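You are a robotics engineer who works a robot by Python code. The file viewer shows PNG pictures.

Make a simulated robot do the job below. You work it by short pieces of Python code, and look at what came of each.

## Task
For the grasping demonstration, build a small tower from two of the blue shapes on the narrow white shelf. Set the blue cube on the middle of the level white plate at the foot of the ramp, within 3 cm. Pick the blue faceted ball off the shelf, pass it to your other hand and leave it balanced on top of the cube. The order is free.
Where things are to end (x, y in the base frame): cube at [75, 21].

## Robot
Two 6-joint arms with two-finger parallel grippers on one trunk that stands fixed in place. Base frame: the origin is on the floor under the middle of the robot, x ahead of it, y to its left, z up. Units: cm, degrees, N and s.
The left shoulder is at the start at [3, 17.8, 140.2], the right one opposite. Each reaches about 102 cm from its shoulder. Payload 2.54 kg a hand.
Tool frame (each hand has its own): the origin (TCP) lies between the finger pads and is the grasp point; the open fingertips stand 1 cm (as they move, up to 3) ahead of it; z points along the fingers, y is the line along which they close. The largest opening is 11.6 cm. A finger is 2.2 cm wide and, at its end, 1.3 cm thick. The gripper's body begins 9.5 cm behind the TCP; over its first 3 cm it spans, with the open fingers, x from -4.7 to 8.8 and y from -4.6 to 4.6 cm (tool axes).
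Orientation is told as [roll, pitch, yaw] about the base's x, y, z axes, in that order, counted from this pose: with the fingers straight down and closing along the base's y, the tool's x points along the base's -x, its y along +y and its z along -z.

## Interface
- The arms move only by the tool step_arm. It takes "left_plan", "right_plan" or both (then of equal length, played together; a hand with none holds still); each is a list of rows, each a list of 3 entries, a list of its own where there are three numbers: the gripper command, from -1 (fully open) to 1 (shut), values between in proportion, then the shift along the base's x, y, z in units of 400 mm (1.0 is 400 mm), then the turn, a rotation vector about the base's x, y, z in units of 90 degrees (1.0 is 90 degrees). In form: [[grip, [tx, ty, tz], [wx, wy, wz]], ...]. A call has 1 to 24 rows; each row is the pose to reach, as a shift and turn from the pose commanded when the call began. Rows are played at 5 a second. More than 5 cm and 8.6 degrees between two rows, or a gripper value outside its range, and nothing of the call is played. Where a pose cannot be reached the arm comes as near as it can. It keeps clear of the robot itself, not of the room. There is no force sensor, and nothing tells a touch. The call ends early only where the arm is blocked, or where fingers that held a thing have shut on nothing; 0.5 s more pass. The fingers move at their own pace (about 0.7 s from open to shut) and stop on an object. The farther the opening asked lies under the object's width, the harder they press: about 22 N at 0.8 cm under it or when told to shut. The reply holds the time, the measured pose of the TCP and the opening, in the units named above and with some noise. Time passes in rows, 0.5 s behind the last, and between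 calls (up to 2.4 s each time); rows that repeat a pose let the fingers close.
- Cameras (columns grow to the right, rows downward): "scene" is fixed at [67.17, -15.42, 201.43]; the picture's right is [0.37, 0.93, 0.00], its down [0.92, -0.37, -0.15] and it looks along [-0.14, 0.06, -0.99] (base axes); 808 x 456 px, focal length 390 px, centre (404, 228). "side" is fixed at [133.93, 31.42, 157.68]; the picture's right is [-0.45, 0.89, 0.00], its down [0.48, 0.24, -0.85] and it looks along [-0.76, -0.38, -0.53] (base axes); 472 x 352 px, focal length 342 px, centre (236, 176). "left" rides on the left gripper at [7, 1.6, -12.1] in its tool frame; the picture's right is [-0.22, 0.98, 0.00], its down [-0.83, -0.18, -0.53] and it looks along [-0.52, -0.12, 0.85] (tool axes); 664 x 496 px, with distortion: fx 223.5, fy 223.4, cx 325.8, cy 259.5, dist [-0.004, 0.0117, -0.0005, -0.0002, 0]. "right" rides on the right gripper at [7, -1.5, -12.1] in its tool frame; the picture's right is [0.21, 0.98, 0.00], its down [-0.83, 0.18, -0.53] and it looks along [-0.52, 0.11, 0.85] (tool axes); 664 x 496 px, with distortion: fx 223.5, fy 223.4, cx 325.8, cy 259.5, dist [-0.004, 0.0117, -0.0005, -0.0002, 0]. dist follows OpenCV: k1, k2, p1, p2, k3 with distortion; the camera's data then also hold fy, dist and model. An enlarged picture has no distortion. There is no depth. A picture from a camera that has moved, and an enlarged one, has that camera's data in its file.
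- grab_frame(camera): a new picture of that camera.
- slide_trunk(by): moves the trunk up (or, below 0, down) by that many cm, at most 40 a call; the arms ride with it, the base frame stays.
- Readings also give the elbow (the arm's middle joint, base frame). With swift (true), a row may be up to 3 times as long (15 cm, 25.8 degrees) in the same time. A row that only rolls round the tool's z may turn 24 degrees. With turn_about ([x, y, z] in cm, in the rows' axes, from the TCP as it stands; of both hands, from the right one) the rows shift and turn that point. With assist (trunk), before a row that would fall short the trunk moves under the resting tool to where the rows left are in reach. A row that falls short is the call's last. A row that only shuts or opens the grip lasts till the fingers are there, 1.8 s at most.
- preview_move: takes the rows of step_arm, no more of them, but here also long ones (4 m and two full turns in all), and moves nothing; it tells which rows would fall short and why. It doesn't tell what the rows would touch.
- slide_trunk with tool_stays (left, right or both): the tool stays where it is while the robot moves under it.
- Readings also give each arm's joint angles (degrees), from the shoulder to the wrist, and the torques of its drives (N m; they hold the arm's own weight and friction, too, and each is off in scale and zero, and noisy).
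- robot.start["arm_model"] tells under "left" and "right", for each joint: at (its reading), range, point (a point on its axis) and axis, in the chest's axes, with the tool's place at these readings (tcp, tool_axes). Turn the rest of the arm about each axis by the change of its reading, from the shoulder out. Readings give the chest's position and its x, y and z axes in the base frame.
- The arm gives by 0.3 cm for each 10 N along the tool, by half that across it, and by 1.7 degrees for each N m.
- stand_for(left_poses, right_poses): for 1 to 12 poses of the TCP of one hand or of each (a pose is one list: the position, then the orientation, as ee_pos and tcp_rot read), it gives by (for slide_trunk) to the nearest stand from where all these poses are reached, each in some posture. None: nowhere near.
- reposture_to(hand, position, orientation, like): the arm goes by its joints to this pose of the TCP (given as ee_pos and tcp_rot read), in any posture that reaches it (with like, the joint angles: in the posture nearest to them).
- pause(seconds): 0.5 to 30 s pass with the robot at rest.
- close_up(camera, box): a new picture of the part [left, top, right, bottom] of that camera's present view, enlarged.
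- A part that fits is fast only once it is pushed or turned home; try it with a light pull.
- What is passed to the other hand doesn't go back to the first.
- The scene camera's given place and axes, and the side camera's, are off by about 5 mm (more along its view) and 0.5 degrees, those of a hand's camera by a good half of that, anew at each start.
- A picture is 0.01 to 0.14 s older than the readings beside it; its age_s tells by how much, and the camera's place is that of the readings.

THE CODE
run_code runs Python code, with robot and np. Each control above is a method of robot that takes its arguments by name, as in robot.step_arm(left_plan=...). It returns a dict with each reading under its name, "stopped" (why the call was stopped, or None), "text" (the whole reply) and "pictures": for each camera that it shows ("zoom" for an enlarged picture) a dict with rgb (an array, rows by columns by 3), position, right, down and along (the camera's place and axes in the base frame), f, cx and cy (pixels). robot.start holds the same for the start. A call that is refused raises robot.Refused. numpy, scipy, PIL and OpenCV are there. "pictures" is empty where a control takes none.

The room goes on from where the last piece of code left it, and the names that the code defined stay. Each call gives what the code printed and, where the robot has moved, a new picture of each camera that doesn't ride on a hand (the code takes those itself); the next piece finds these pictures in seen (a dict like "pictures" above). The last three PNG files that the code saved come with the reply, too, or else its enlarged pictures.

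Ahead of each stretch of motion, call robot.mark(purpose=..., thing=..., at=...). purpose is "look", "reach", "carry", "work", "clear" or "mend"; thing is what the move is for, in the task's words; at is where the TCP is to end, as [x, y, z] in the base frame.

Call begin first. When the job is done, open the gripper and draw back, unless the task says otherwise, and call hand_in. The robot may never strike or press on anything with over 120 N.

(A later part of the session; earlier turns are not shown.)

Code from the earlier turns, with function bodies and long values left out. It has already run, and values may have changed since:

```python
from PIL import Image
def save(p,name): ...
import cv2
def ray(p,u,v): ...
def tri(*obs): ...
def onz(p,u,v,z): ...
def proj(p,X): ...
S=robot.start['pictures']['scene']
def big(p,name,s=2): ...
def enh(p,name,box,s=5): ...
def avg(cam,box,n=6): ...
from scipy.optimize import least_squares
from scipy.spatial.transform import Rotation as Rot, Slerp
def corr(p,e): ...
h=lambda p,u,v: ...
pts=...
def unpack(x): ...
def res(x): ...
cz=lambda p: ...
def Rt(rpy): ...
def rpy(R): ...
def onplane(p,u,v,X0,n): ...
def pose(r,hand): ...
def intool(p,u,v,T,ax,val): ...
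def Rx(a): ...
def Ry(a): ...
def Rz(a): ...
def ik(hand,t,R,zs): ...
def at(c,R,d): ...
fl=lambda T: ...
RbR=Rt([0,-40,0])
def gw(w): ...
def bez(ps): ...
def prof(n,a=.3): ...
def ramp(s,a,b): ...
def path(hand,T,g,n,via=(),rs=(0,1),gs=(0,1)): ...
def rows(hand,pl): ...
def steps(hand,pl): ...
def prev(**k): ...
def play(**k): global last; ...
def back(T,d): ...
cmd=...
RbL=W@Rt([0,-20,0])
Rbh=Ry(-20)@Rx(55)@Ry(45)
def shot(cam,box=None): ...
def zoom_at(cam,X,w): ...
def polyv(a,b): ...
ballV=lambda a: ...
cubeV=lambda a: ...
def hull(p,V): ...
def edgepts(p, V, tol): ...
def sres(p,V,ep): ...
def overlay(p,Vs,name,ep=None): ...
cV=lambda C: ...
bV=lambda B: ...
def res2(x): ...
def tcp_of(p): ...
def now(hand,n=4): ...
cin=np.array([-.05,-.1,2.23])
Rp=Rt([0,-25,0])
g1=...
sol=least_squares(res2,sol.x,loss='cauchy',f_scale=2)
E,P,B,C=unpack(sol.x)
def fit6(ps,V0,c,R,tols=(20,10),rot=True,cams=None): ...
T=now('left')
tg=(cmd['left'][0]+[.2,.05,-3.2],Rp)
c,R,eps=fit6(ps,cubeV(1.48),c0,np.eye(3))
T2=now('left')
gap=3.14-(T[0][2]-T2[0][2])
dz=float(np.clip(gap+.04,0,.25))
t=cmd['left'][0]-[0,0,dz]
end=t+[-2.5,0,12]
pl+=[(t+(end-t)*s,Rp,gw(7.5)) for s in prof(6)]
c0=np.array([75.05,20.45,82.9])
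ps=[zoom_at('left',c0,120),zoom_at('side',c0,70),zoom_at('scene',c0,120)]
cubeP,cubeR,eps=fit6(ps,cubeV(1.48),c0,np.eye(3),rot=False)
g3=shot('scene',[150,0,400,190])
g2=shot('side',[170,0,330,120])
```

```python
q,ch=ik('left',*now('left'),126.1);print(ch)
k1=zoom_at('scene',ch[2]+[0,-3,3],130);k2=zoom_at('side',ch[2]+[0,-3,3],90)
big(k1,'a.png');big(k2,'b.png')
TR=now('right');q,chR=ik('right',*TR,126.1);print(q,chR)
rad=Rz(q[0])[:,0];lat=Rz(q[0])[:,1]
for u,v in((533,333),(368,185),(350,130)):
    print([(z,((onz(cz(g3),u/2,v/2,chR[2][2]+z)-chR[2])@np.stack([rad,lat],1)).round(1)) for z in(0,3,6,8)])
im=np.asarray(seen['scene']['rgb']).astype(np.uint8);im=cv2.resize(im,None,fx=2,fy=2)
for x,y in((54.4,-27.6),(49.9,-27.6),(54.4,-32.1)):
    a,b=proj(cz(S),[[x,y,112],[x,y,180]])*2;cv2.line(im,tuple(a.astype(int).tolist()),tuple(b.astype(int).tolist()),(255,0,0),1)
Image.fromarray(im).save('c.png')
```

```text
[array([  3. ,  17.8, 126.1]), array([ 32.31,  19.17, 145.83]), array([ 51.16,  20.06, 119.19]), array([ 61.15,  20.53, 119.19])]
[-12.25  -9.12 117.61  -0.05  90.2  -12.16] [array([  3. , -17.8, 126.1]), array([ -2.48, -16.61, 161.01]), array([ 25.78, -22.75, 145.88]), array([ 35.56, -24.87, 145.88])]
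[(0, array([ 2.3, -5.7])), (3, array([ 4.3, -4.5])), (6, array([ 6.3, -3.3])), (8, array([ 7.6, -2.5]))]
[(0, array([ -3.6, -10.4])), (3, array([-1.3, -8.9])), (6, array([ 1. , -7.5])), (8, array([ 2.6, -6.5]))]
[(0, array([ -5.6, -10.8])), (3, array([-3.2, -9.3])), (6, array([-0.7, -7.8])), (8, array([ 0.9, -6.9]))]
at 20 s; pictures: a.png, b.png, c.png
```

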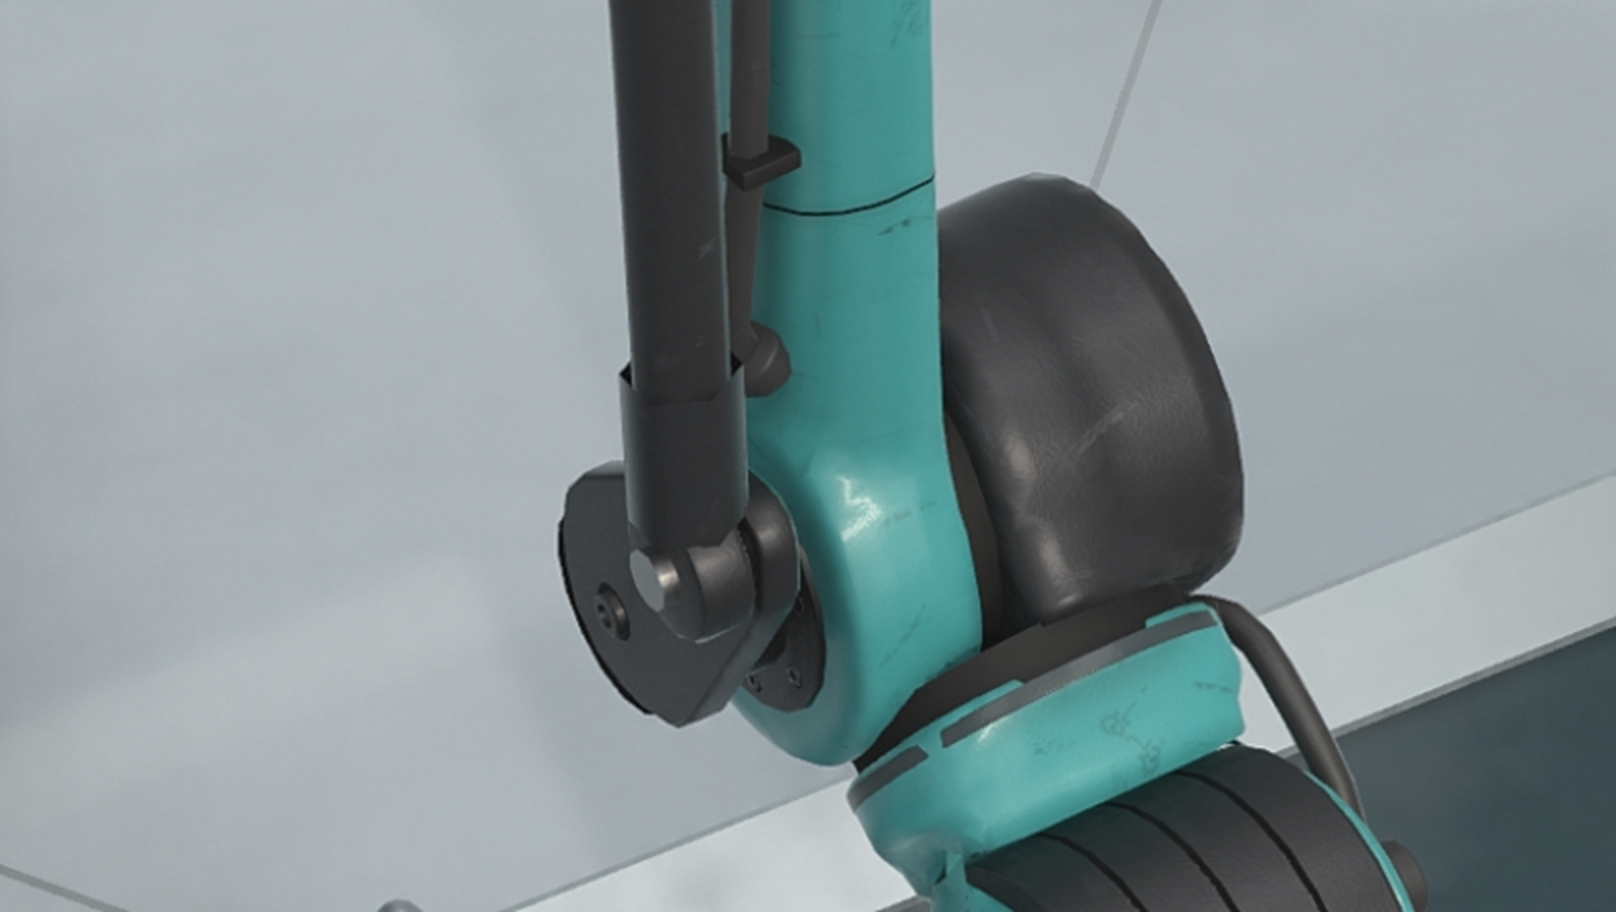

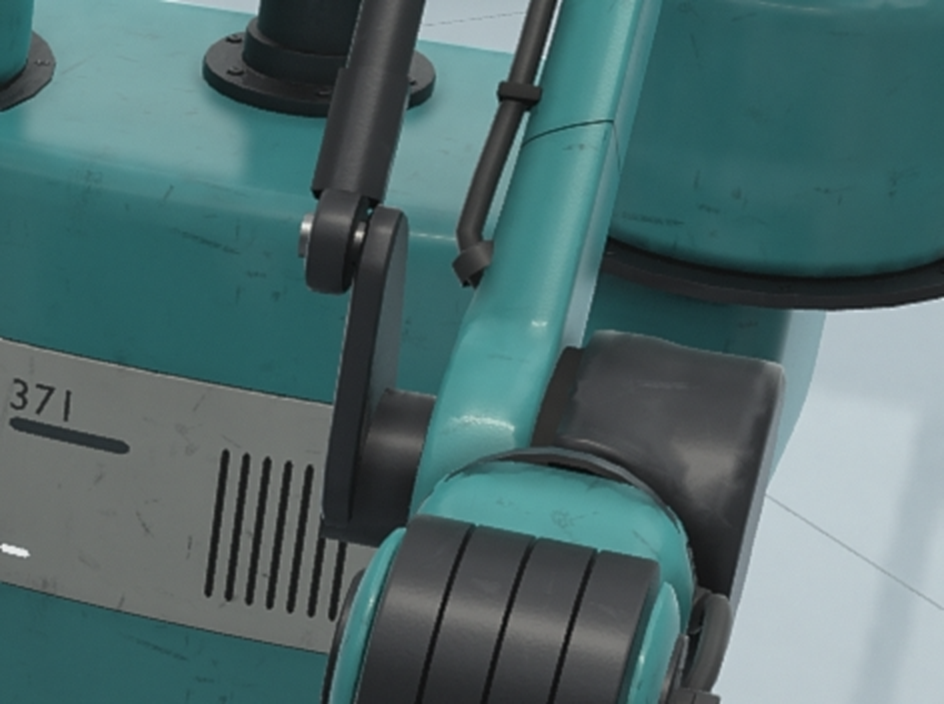

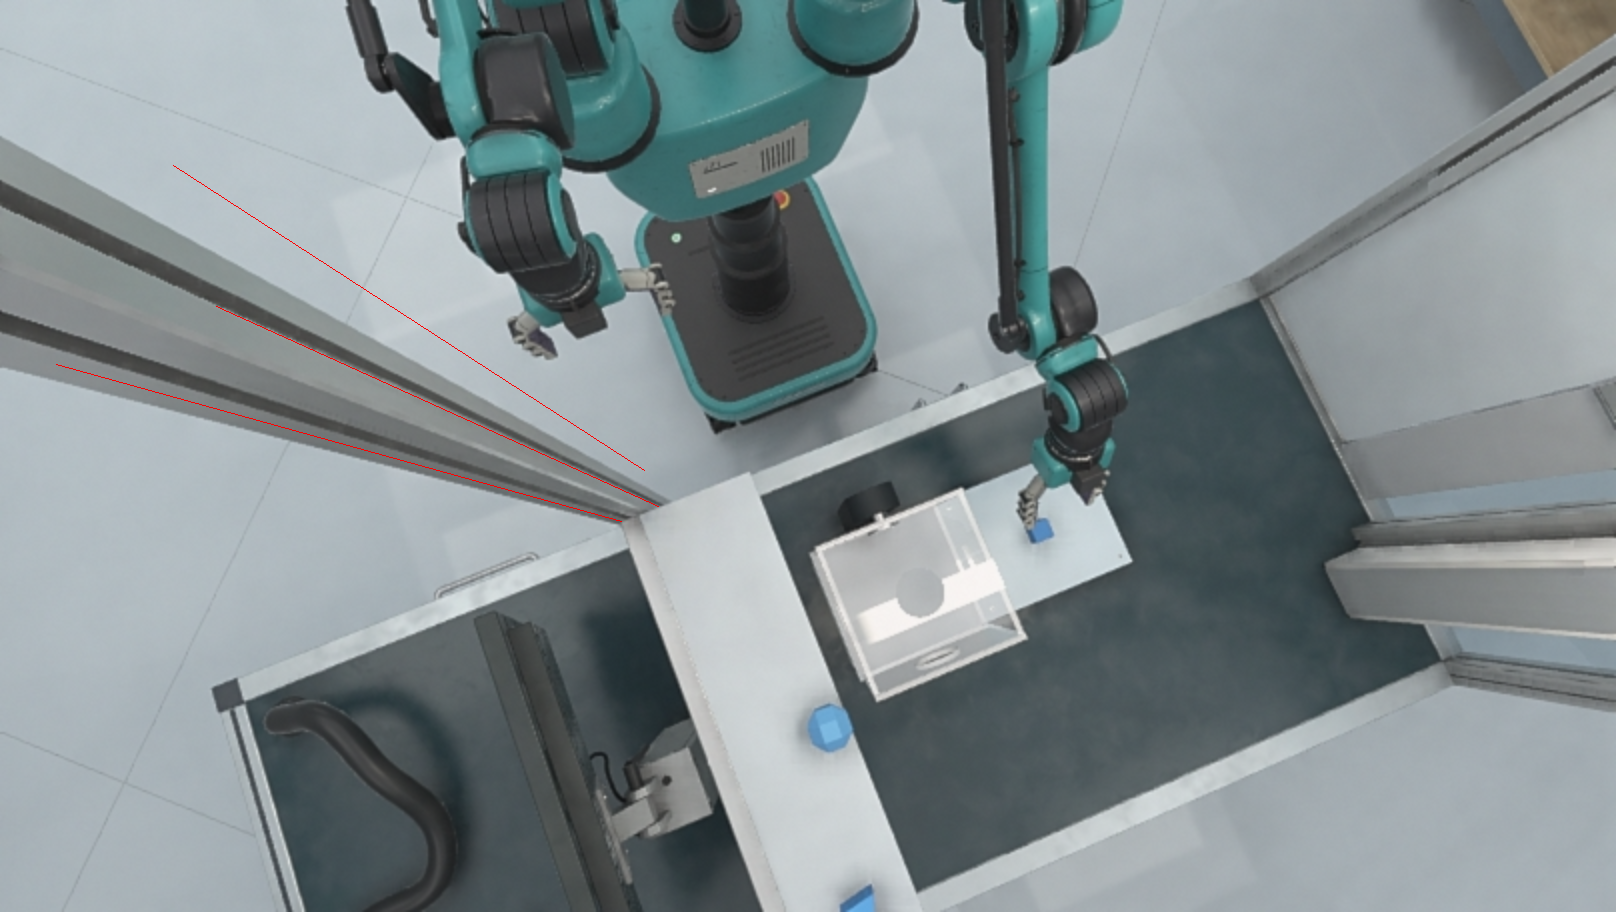

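```python
X,e=tri(h(cz(k1),647,579),h(cz(k2),303,237));ql,chl=ik('left',*now('left'),126.1);print('bolt',X,e,Rz(ql[0]).T@(X-chl[2]))
def postd(X): return np.hypot(max(50.5-X[0],0,X[0]-54.5),max(-32.5-X[1],0,X[1]+28.5))
def clearR(pl):
    out=[]
    for t,R,g in pl:
        q,ch=ik('right',t,R,126.1);lat=Rz(q[0])[:,1];w=(1-g)*5.8
        ptsA=[ch[1]+(ch[2]+3*Rz(q[0])[:,0]-ch[1])*s-8*lat for s in np.linspace(0,1,20)]+[ch[3]-5.5*lat]
        ptsA+=[t+R@[x,sg*y,z] for sg in(1,-1) for x,y,z in((0,w/2+2.3,3),(0,w/2+2.3,-6),(8.8,5,-11),(-4.7,5,-11),(2,5,-11))]
        out.append(min(postd(X) for X in ptsA))
    return np.array(out)
ball=B[:3].copy();Gb=at(ball,Rt([0,-40,B[3]]),1.7)
pl=path('right',back(Gb,7.5),gw(7.5),17,via=[[44,-13,123],[68,-17,129]],gs=(0,.6),rs=(0,.95))
cl=clearR(pl);print(cl);r=prev(right=pl)
if cl.min()>2.4 and 'every row' in r['text']:
    robot.mark(purpose='reach',thing='blue faceted ball',at=[float(x) for x in Gb[0]])
    play(right=pl)
    ps=[zoom_at('right',ball+[0,0,2],220),zoom_at('side',ball+[0,0,4],90),zoom_at('scene',ball+[-3,0,0],150)]
    overlay(ps[0],[bV(B)],'a.png');big(ps[1],'b.png');big(ps[2],'c.png')
```

```text
bolt [ 52.48  12.62 124.96] [0.01, 0.01] [ 0.97 -7.49  5.77]
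[10.22  9.5   8.38  7.12  6.15  4.56  4.61  5.24  5.75  6.73  6.18  4.54  3.52  3.22  3.01  2.85  2.81]
{'right': (np.float64(3.44), np.float64(3.17))}
every row is in reach
aim right [ 77.8  -18.28 121.25] [  0.   -40.    -2.23]
None
clock: 24.0
left_ee_pos: [71.32, 20.57, 96.88]
left_tcp_rot: [0.0, -24.7, -0.1]
left_gripper_width: 7.57
left_joint angles: [2.8, 55.4, 0.0, 145.4, 1.3, 65.0, -3.2]
left_joint torques: [0.81, -25.12, 1.41, -7.5, 0.07, -0.84, 0.1]
left_elbow: [31.97, 19.08, 146.4]
right_ee_pos: [77.75, -18.4, 121.04]
right_tcp_rot: [0.1, -39.9, -2.2]
right_gripper_width: 7.52
right_joint angles: [0.0, 33.9, 0.0, 118.0, -1.5, 50.0, 2.7]
right_joint torques: [-0.53, -31.9, 0.14, -12.29, -0.04, -1.47, -0.04]
right_elbow: [22.58, -17.74, 155.72]
right joints allow a turn about the tool's z of: [170.0, -170.0]
trunk travel left (down, up): [-31.0, 23.0]
chest position: [0.34, -0.01, 125.96]
chest axes: [[1.0, 0.0, -0.0037], [0.0, 1.0, -0.0001], [0.0037, 0.0001, 1.0]]
at 24 s; pictures: scene, side, a.png, b.png, c.png
```

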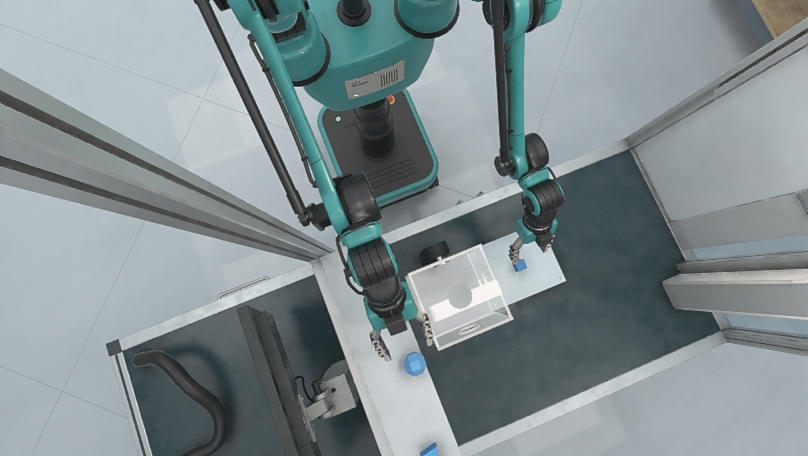

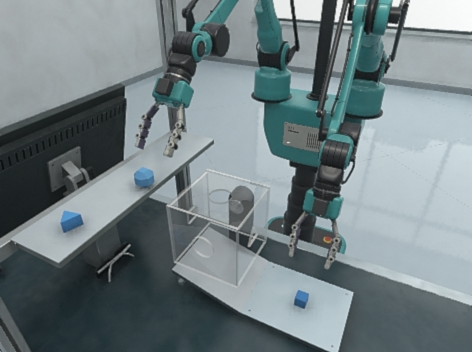

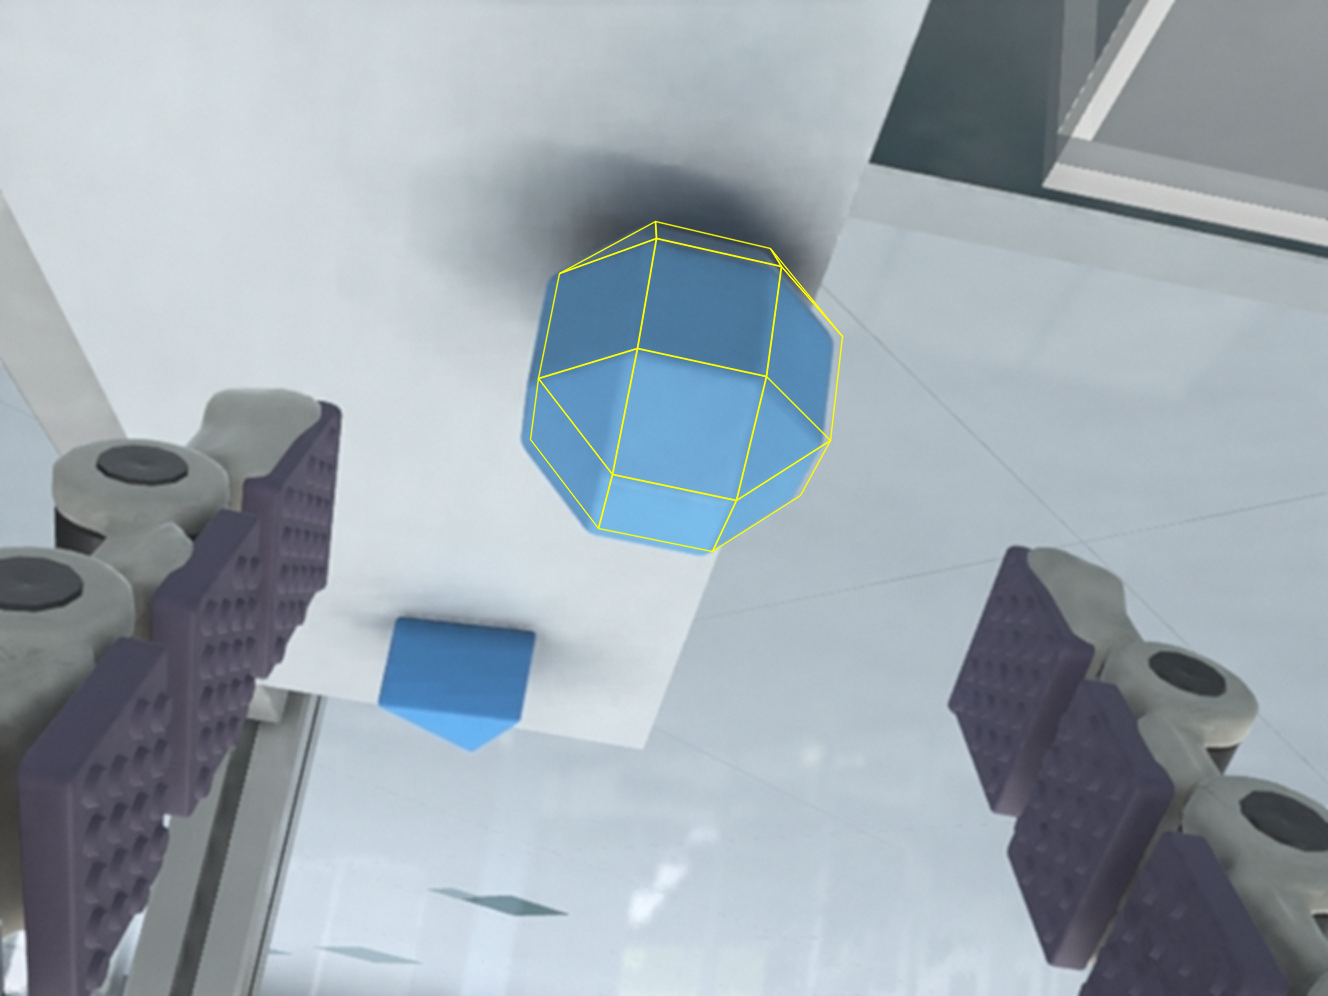

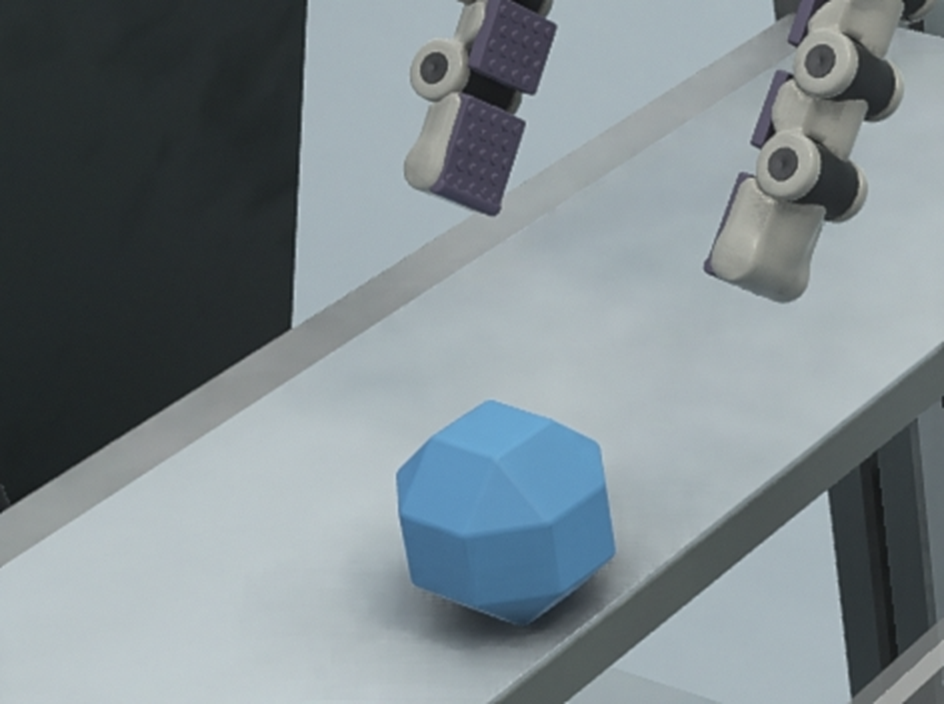

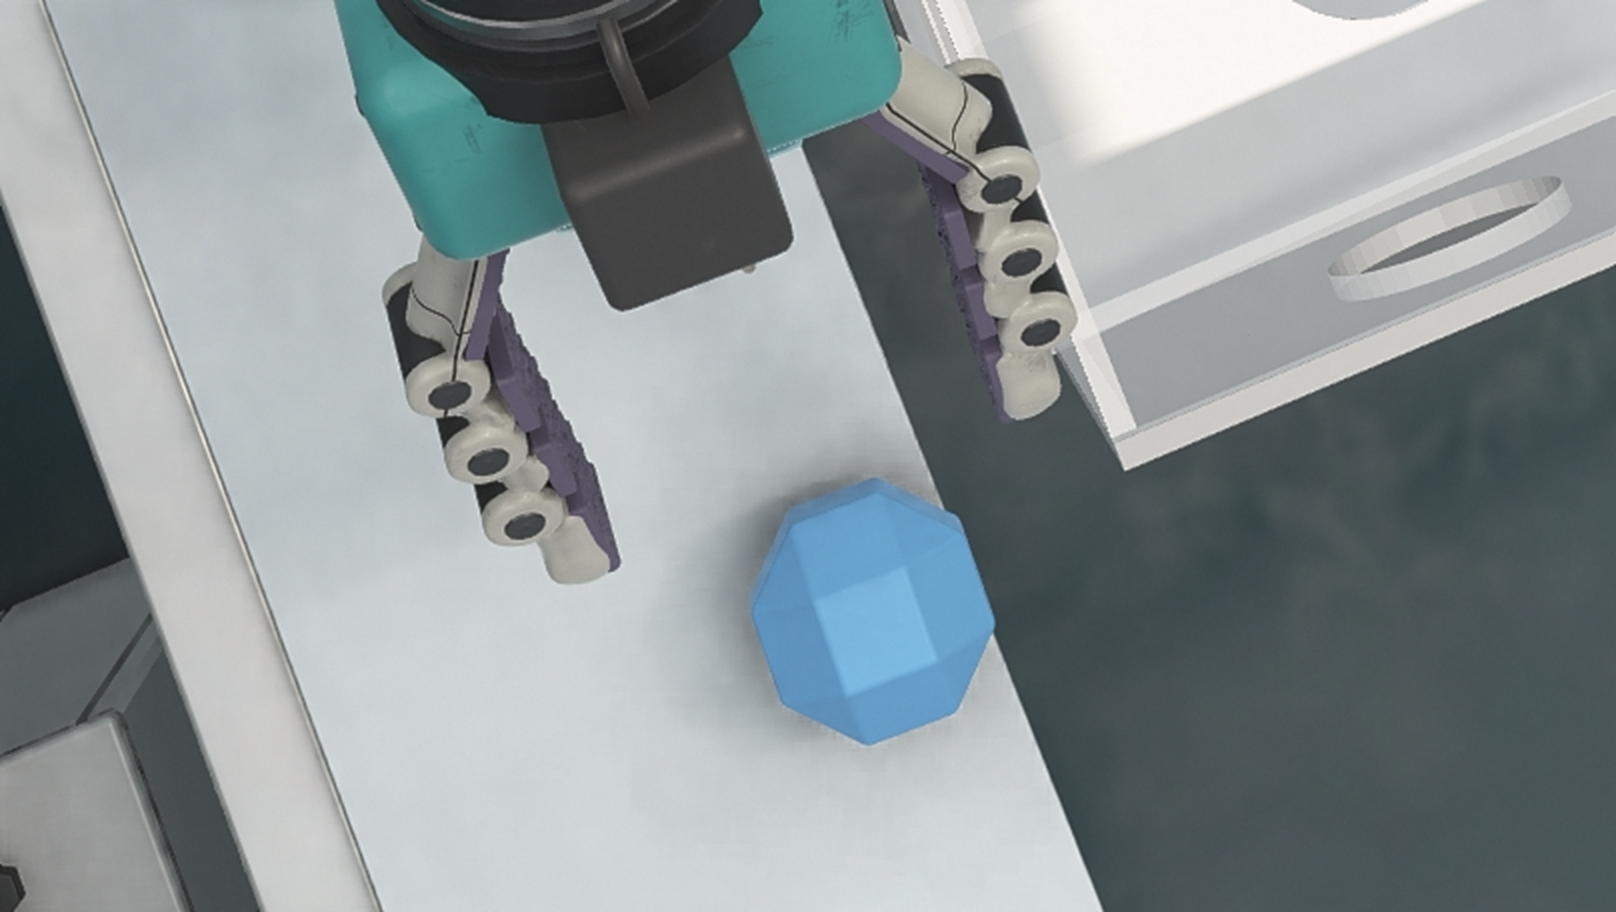

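```python
TR=now('right');print(TR[0],TR[0]-cmd['right'][0])
a,e1=tri(h(cz(ps[1]),433,68),h(cz(ps[2]),525,525));b,e2=tri(h(cz(ps[1]),782,164),h(cz(ps[2]),1040,333))
print(TR[1].T@(a-TR[0]),TR[1].T@(b-TR[0]),e1,e2)
a,e1=tri(h(cz(ps[1]),704,272),h(cz(ps[2]),1002,421));print('tip',TR[1].T@(a-TR[0]),e1)
Tp=tcp_of(ps[0])
for n,u,v in(('j3+',1187,674),('j3-',142,464)):print(n,intool(cz(ps[0]),u/2,v/2,Tp,0,1.15))
c,R,eps=fit6(ps[1:],ballV(2.23),ball,Rz(B[3]),rot=False);print(TR[1].T@(c-TR[0]))
c,R,eps=fit6(ps[:1],ballV(2.23),ball,Rz(B[3]),rot=False);print(Tp[1].T@(c-Tp[0]))
```

```text
[ 77.82 -18.6  121.04] [ 0.02 -0.32 -0.21]
[-1.28 -4.9  -0.13] [-1.23  5.13 -0.13] [0.02, 0.02] [0.02, 0.02]
tip [-1.03  3.94  2.61] [0.01, 0.01]
j3+ [ 1.15  5.03 -0.27]
j3- [ 1.15 -5.04 -0.26]
 fit [ 83.71 -18.52 114.2 ] [ 0.   -0.   -2.03] [42, 48] med 0.26
[-0.15  0.28  9.02]
 fit [ 83.62 -18.64 114.36] [-0.    0.   -1.95] [58] med 0.15
[-0.18  0.15  8.85]
at 24 s; pictures: none, as the robot has not moved
```

```python
tg=(cmd['right'][0]+TR[1]@[-.1,.15,7.3],cmd['right'][1])
pl=path('right',tg,None,6);pl.append(tg+(1.,));print(clearR(pl))
robot.mark(purpose='reach',thing='blue faceted ball',at=[float(x) for x in Gb[0]])
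play(right=pl)
ps=[zoom_at('right',ball,200),zoom_at('side',ball+[0,0,2],80),zoom_at('scene',ball,130)]
c,R,eps=fit6(ps,ballV(2.23),ball,Rz(B[3]));TR=now('right');binR=(TR[1].T@(c-TR[0]),TR[1].T@R);print(binR[0])
overlay(ps[0],[c+ballV(2.23)@R.T],'a.png');overlay(ps[1],[c+ballV(2.23)@R.T],'b.png')
```

```text
[2.81 2.8  2.8  2.8  2.79 2.79 2.79]
aim right [ 82.55 -18.29 115.71] [  0.   -40.    -2.23]
None
clock: 26.7
left_ee_pos: [71.34, 20.57, 96.87]
left_tcp_rot: [0.0, -24.7, -0.1]
left_gripper_width: 7.57
left_joint angles: [2.8, 55.3, 0.0, 145.4, 1.3, 65.0, -3.2]
left_joint torques: [0.75, -24.4, 1.81, -8.36, 0.0, -0.86, 0.05]
left_elbow: [32.22, 19.22, 146.27]
right_ee_pos: [82.45, -18.16, 115.78]
right_tcp_rot: [-0.1, -39.9, -2.0]
right_gripper_width: 4.46
right_joint angles: [-0.1, 44.9, 0.0, 120.1, -1.8, 49.9, 2.8]
right_joint torques: [-1.24, -35.0, 0.09, -12.03, -0.13, -1.57, 0.05]
right_elbow: [27.72, -17.96, 151.74]
right joints allow a turn about the tool's z of: [170.0, -170.0]
trunk travel left (down, up): [-31.0, 23.0]
chest position: [0.38, -0.01, 125.96]
chest axes: [[1.0, 0.0, -0.004], [0.0, 1.0, -0.0001], [0.004, 0.0001, 1.0]]
 fit [ 83.75 -18.47 114.27] [ 0.95 -1.57 -0.7 ] [80, 34, 55] med 0.67
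[-0.08 -0.01  1.93]
at 27 s; pictures: scene, side, a.png, b.png
```

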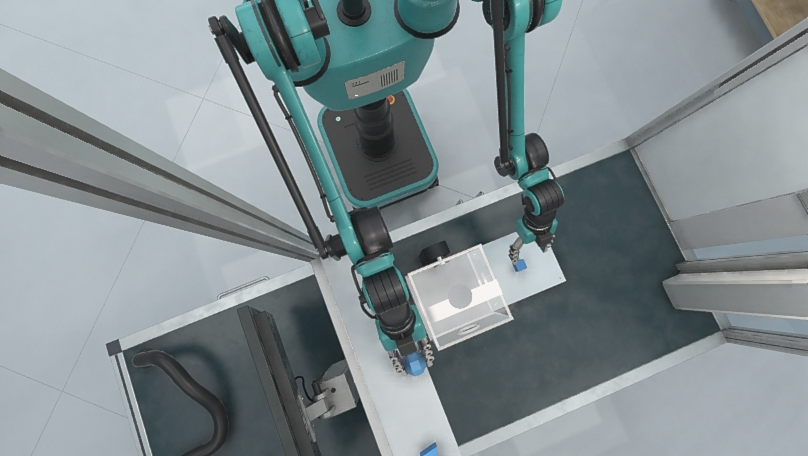

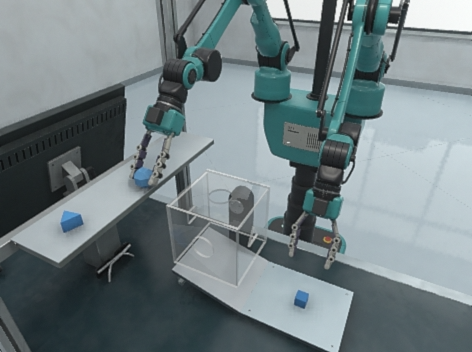

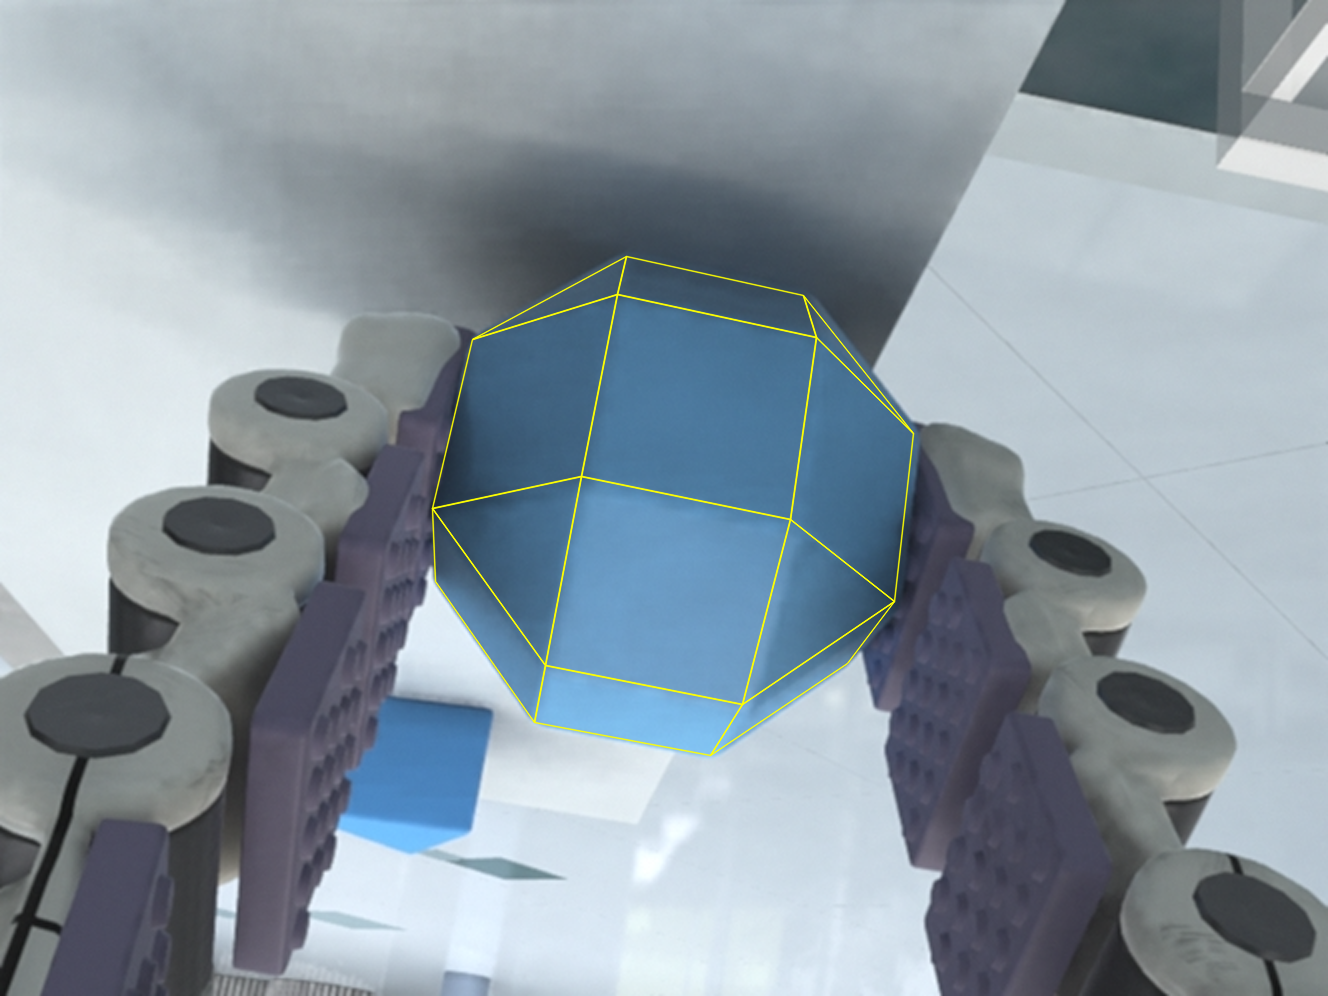

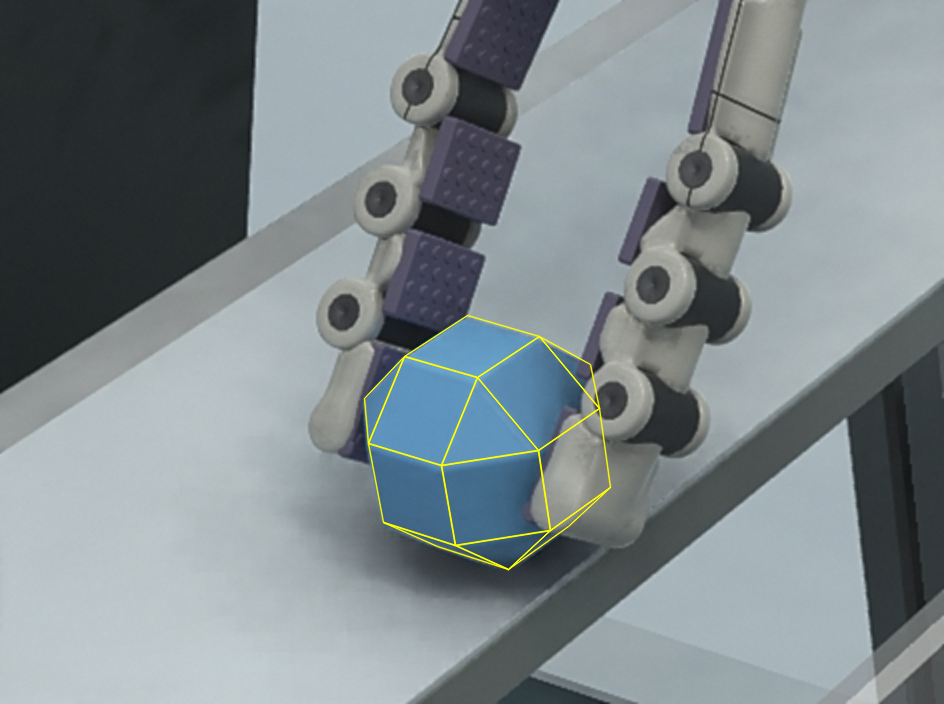

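```python
def wpath(hand,T,g,n,via=(),rs=(0,1)):
    t0,R0_,g0=cmd[hand];f=bez([t0-24.5*R0_[:,2],*via,T[0]-24.5*T[1][:,2]]);rv=Rot.from_matrix(T[1]@R0_.T).as_rotvec();out=[]
    g=g0 if g is None else g
    for s in prof(n):
        R=Rot.from_rotvec(rv*ramp(s,*rs)).as_matrix()@R0_;out.append((f(s)+24.5*R[:,2],R,g0+(g-g0)*s))
    return out
def handpts(t,R,g):
    w=max((1-g)*5.8,4.5)
    return np.array([t+R@[x,sg*y,z] for sg in(1,-1) for x,y,z in((0,w/2+1.5,3),(0,1,4.2),(0,w/2+2.3,0),(0,w/2+2.3,-6),(8.8,5,-9.5),(-4.7,5,-9.5),(10,5,-15))])
def boxd(X,lo,hi): return np.linalg.norm(np.maximum(0,np.maximum(np.array(lo)-X,X-np.array(hi))),axis=1).min()
BOX=([57,-13,80],[84.5,6.6,108.6]);SHELF=([54,-33,110],[110,-16.4,112])
hc=np.array([72,7,121.]);HR=at(hc,Rbh@RbR,1.9);HL=at(hc,Rbh@RbL,1.8)
pr=wpath('right',HR,None,18,via=[[66.8,-17.3,139.5]],rs=(.06,1));pL=wpath('left',back(HL,7.5),None,18)
print(np.array([np.r_[a[0],b[0],boxd(handpts(*a),*SHELF),boxd(handpts(*a),*BOX),boxd(handpts(*b),*BOX)] for a,b in zip(pr,pL)]));print(clearR(pr));r=prev(left=pL,right=pr)
ok=clearR(pr).min()>2.5 and min(boxd(handpts(*b),*BOX) for b in pL)>3 and min(boxd(handpts(*b),*BOX) for b in pr)>3 and 'every row' in r['text'] and steps('left',pL)[1]<8.6
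print(ok)
if ok:
    robot.mark(purpose='carry',thing='blue faceted ball',at=[float(x) for x in HR[0]])
    play(left=pL,right=pr)
    ps=[zoom_at('left',hc,200),zoom_at('side',hc+[0,3,2],110),zoom_at('scene',hc+[0,3,0],170),zoom_at('right',hc,200)]
    c,R,eps=fit6(ps,ballV(2.23),hc,Rbh)
    for p,n in zip(ps,'abc'):overlay(p,[c+ballV(2.23)@R.T],n+'.png')
```

```text
[[ 82.55 -18.29 115.77  71.71  20.59  96.94   0.56   5.14   7.94]
 [ 82.55 -18.27 115.97  72.26  20.4   97.77   0.75   5.31   7.76]
 [ 82.35 -17.53 116.08  73.06  20.07  99.1    0.81   5.31   7.48]
 [ 81.86 -15.92 116.14  73.95  19.59 100.84   0.75   4.61   7.11]
 [ 81.24 -14.08 116.31  74.77  18.98 102.85   1.4    4.47   6.69]
 [ 80.54 -12.17 116.61  75.41  18.3  104.98   1.89   4.43   6.22]
 [ 79.79 -10.24 117.02  75.82  17.61 107.13   3.8    4.79   5.62]
 [ 79.02  -8.28 117.53  76.01  16.93 109.29   5.6    5.25   5.08]
 [ 78.26  -6.28 118.06  75.97  16.27 111.46   7.38   5.64   4.64]
 [ 77.49  -4.3  118.52  75.71  15.68 113.63   8.32   5.92   4.94]
 [ 76.67  -2.39 118.95  75.24  15.17 115.78   9.11   6.19   6.08]
 [ 75.79  -0.59 119.4   74.57  14.76 117.9    9.99   6.51   7.66]
 [ 74.86   1.09 119.93  73.72  14.49 119.99  10.93   6.93   9.42]
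 [ 73.91   2.6  120.52  72.74  14.36 121.96  11.87   7.43  11.19]
 [ 73.06   3.83 121.11  71.76  14.37 123.65  12.71   7.97  12.77]
 [ 72.37   4.73 121.61  70.92  14.47 124.94  12.99   8.44  14.01]
 [ 71.94   5.27 121.96  70.37  14.57 125.74  13.18   8.77  14.79]
 [ 71.78   5.45 122.08  70.18  14.62 126.01  13.24   8.89  15.06]]
[2.8  2.81 2.83 2.87 2.93 3.01 3.13 3.29 3.51 3.76 4.03 4.27 4.49 4.67 4.81 4.93 5.   5.03]
{'left': (np.float64(2.32), np.float64(7.11)), 'right': (np.float64(2.2), np.float64(4.61))}
every row is in reach
True
aim left [ 70.18  14.62 126.01] [  32.4   -50.33 -116.03]
aim right [ 71.78   5.45 122.08] [ 53.64 -17.08   4.28]
None
clock: 31.2
left_ee_pos: [70.07, 14.91, 126.08]
left_tcp_rot: [32.0, -50.5, -115.9]
left_gripper_width: 7.57
left_joint angles: [15.3, 42.6, 0.0, 112.3, 57.3, 91.6, -115.0]
left_joint torques: [0.04, -25.23, 1.81, -10.49, 1.54, -0.06, 0.11]
left_elbow: [26.05, 23.96, 151.91]
right_ee_pos: [71.6, 5.62, 122.19]
right_tcp_rot: [53.6, -17.2, 4.3]
right_gripper_width: 4.46
right_joint angles: [-2.9, 47.0, 0.0, 115.2, 55.1, 81.0, -15.0]
right_joint torques: [-0.21, -34.65, 0.04, -11.76, 1.02, -0.06, -0.05]
right_elbow: [28.87, -16.3, 150.3]
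left joints allow a turn about the tool's z of: [50.0, -280.0]
right joints allow a turn about the tool's z of: [180.0, -150.0]
trunk travel left (down, up): [-31.0, 23.0]
chest position: [0.6, 0.07, 126.06]
chest axes: [[1.0, 0.0, -0.004], [0.0, 1.0, -0.0006], [0.004, 0.0006, 1.0]]
 fit [ 71.84   6.89 121.06] [51.13  6.9  36.99] [41, 31, 17, 84] med 0.55
at 31 s; pictures: scene, side, a.png, b.png, c.png
```

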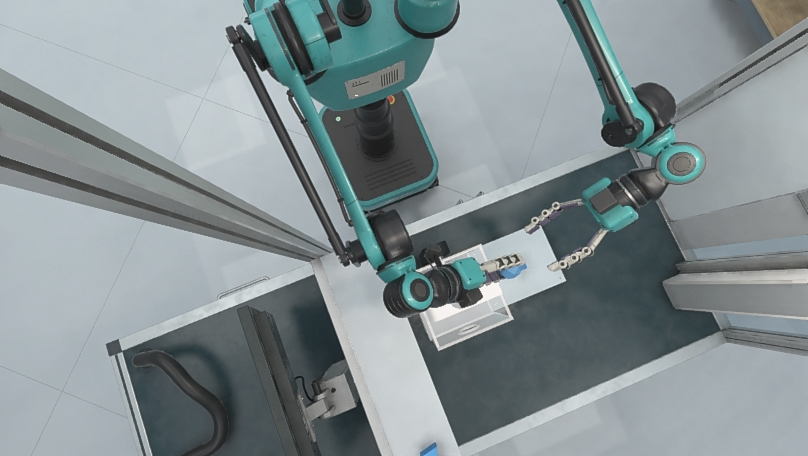

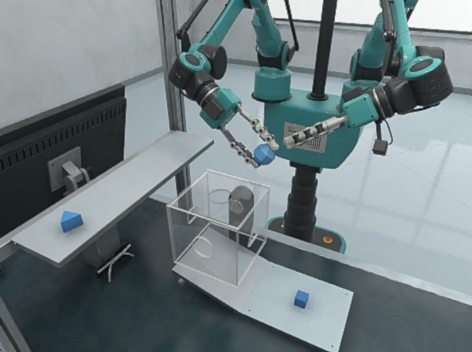

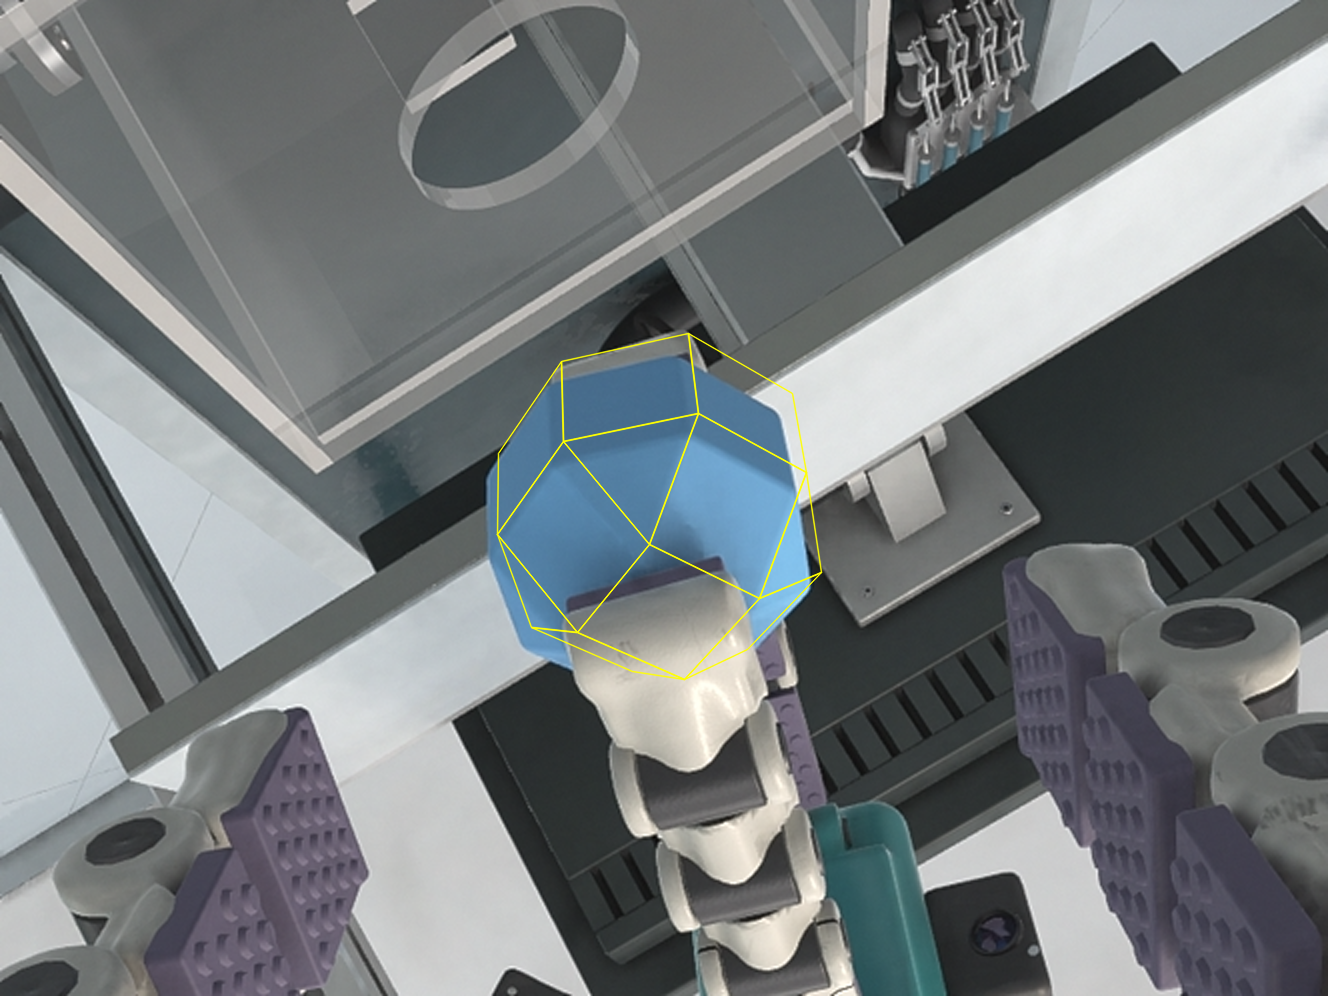

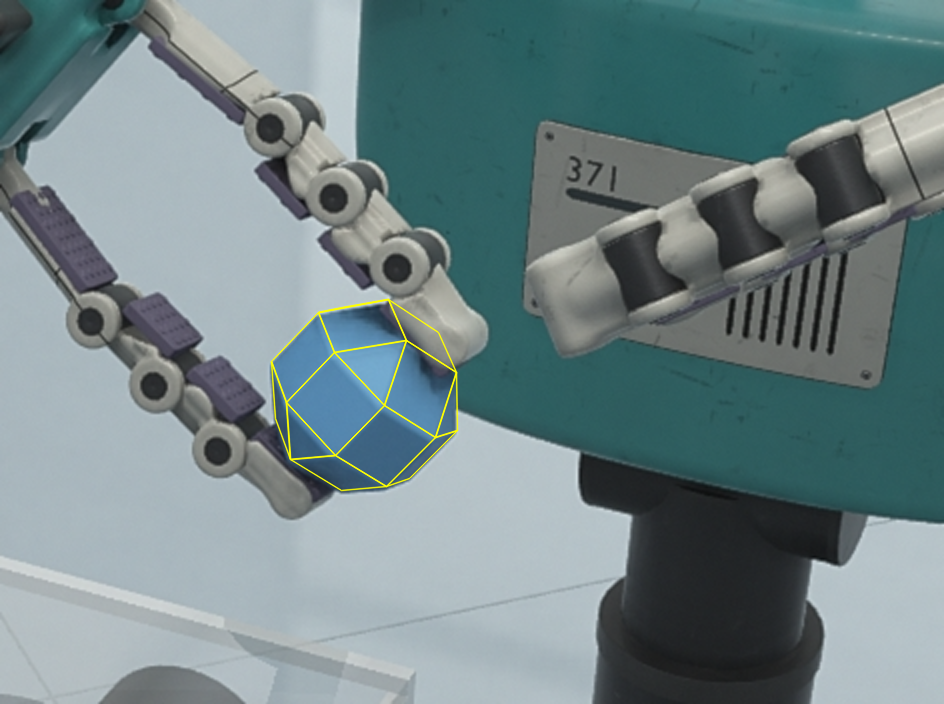

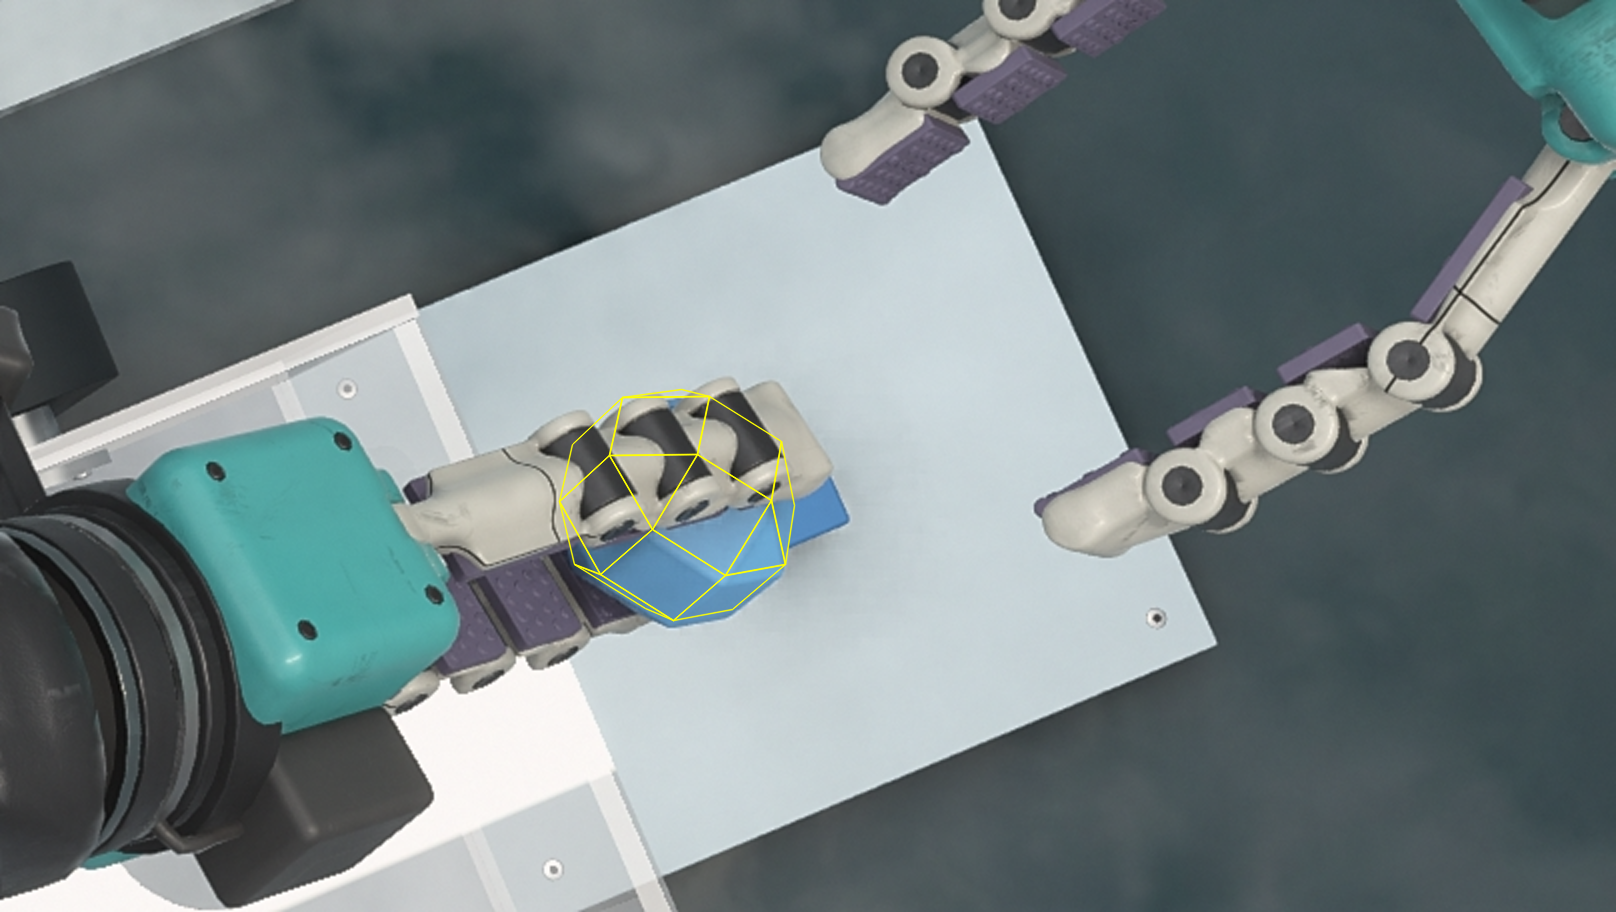

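```python
dR=lambda A,B_:Rot.from_matrix(A.T@B_).as_rotvec(degrees=True)
TL=now('left');print(TL[0]-cmd['left'][0],dR(cmd['left'][1],TL[1]))
print('all',dR(Rbh,R),TL[1].T@(c-TL[0]))
cl_,Rl_,e=fit6(ps[:1],ballV(2.23),c,Rbh,tols=(25,15,10));Tp=tcp_of(ps[0]);print('left only',dR(Rbh,Rl_),Tp[1].T@(cl_-Tp[0]),Tp[0]-TL[0])
overlay(ps[0],[cl_+ballV(2.23)@Rl_.T],'a.png',e[0])
for n,u,v in(('j3+',1207,627),('j3-',126,840)):print(n,intool(cz(ps[0]),u/2,v/2,Tp,0,1.15))
cr_,Rr_,e=fit6(ps[3:],ballV(2.23),c,Rbh);Tp=tcp_of(ps[3]);print('right only',dR(Rbh,Rr_),Tp[1].T@(cr_-Tp[0]))
overlay(ps[3],[cr_+ballV(2.23)@Rr_.T],'b.png',e[0])
cf,Rf,e=fit6(ps[1:3],ballV(2.23),c,Rbh);print('fixed',dR(Rbh,Rf),TL[1].T@(cf-TL[0]))
for u,v in((920,71),(1183,485)):print(intool(cz(ps[2]),u/2,v/2,TL,0,-1.2))
for u,v in((632,210),(668,309),(526,272),(566,357)):print(intool(cz(ps[1]),u/2,v/2,TL,1,5.0))
```

```text
[-0.07  0.18  0.25] [ 0.11 -0.14 -0.33]
all [-0.05  0.22  1.61] [-0.02 -0.13  9.62]
 fit [ 71.55   7.01 121.28] [54.28  6.94 37.28] [46] med 0.32
left only [3.07 0.52 1.74] [-0.2  -0.33  9.35] [0. 0. 0.]
j3+ [ 1.15  4.85 -0.27]
j3- [ 1.15 -5.02 -0.26]
 fit [ 71.81   6.86 121.09] [51.51  7.2  35.98] [86] med 0.14
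right only [ 0.47 -0.36  0.74] [ 0.05 -0.    1.68]
 fit [ 71.99   6.85 120.99] [49.98  9.44 35.61] [34, 18] med 0.49
fixed [-1.01  0.77 -1.22] [ 0.06 -0.02  9.73]
[-1.2  -4.76  0.12]
[-1.2   5.25  0.1 ]
[-1.24  5.   -0.19]
[ 1.17  5.   -0.06]
[-0.94  5.    2.7 ]
[1.25 5.   2.61]
at 31 s; pictures: a.png, b.png
```

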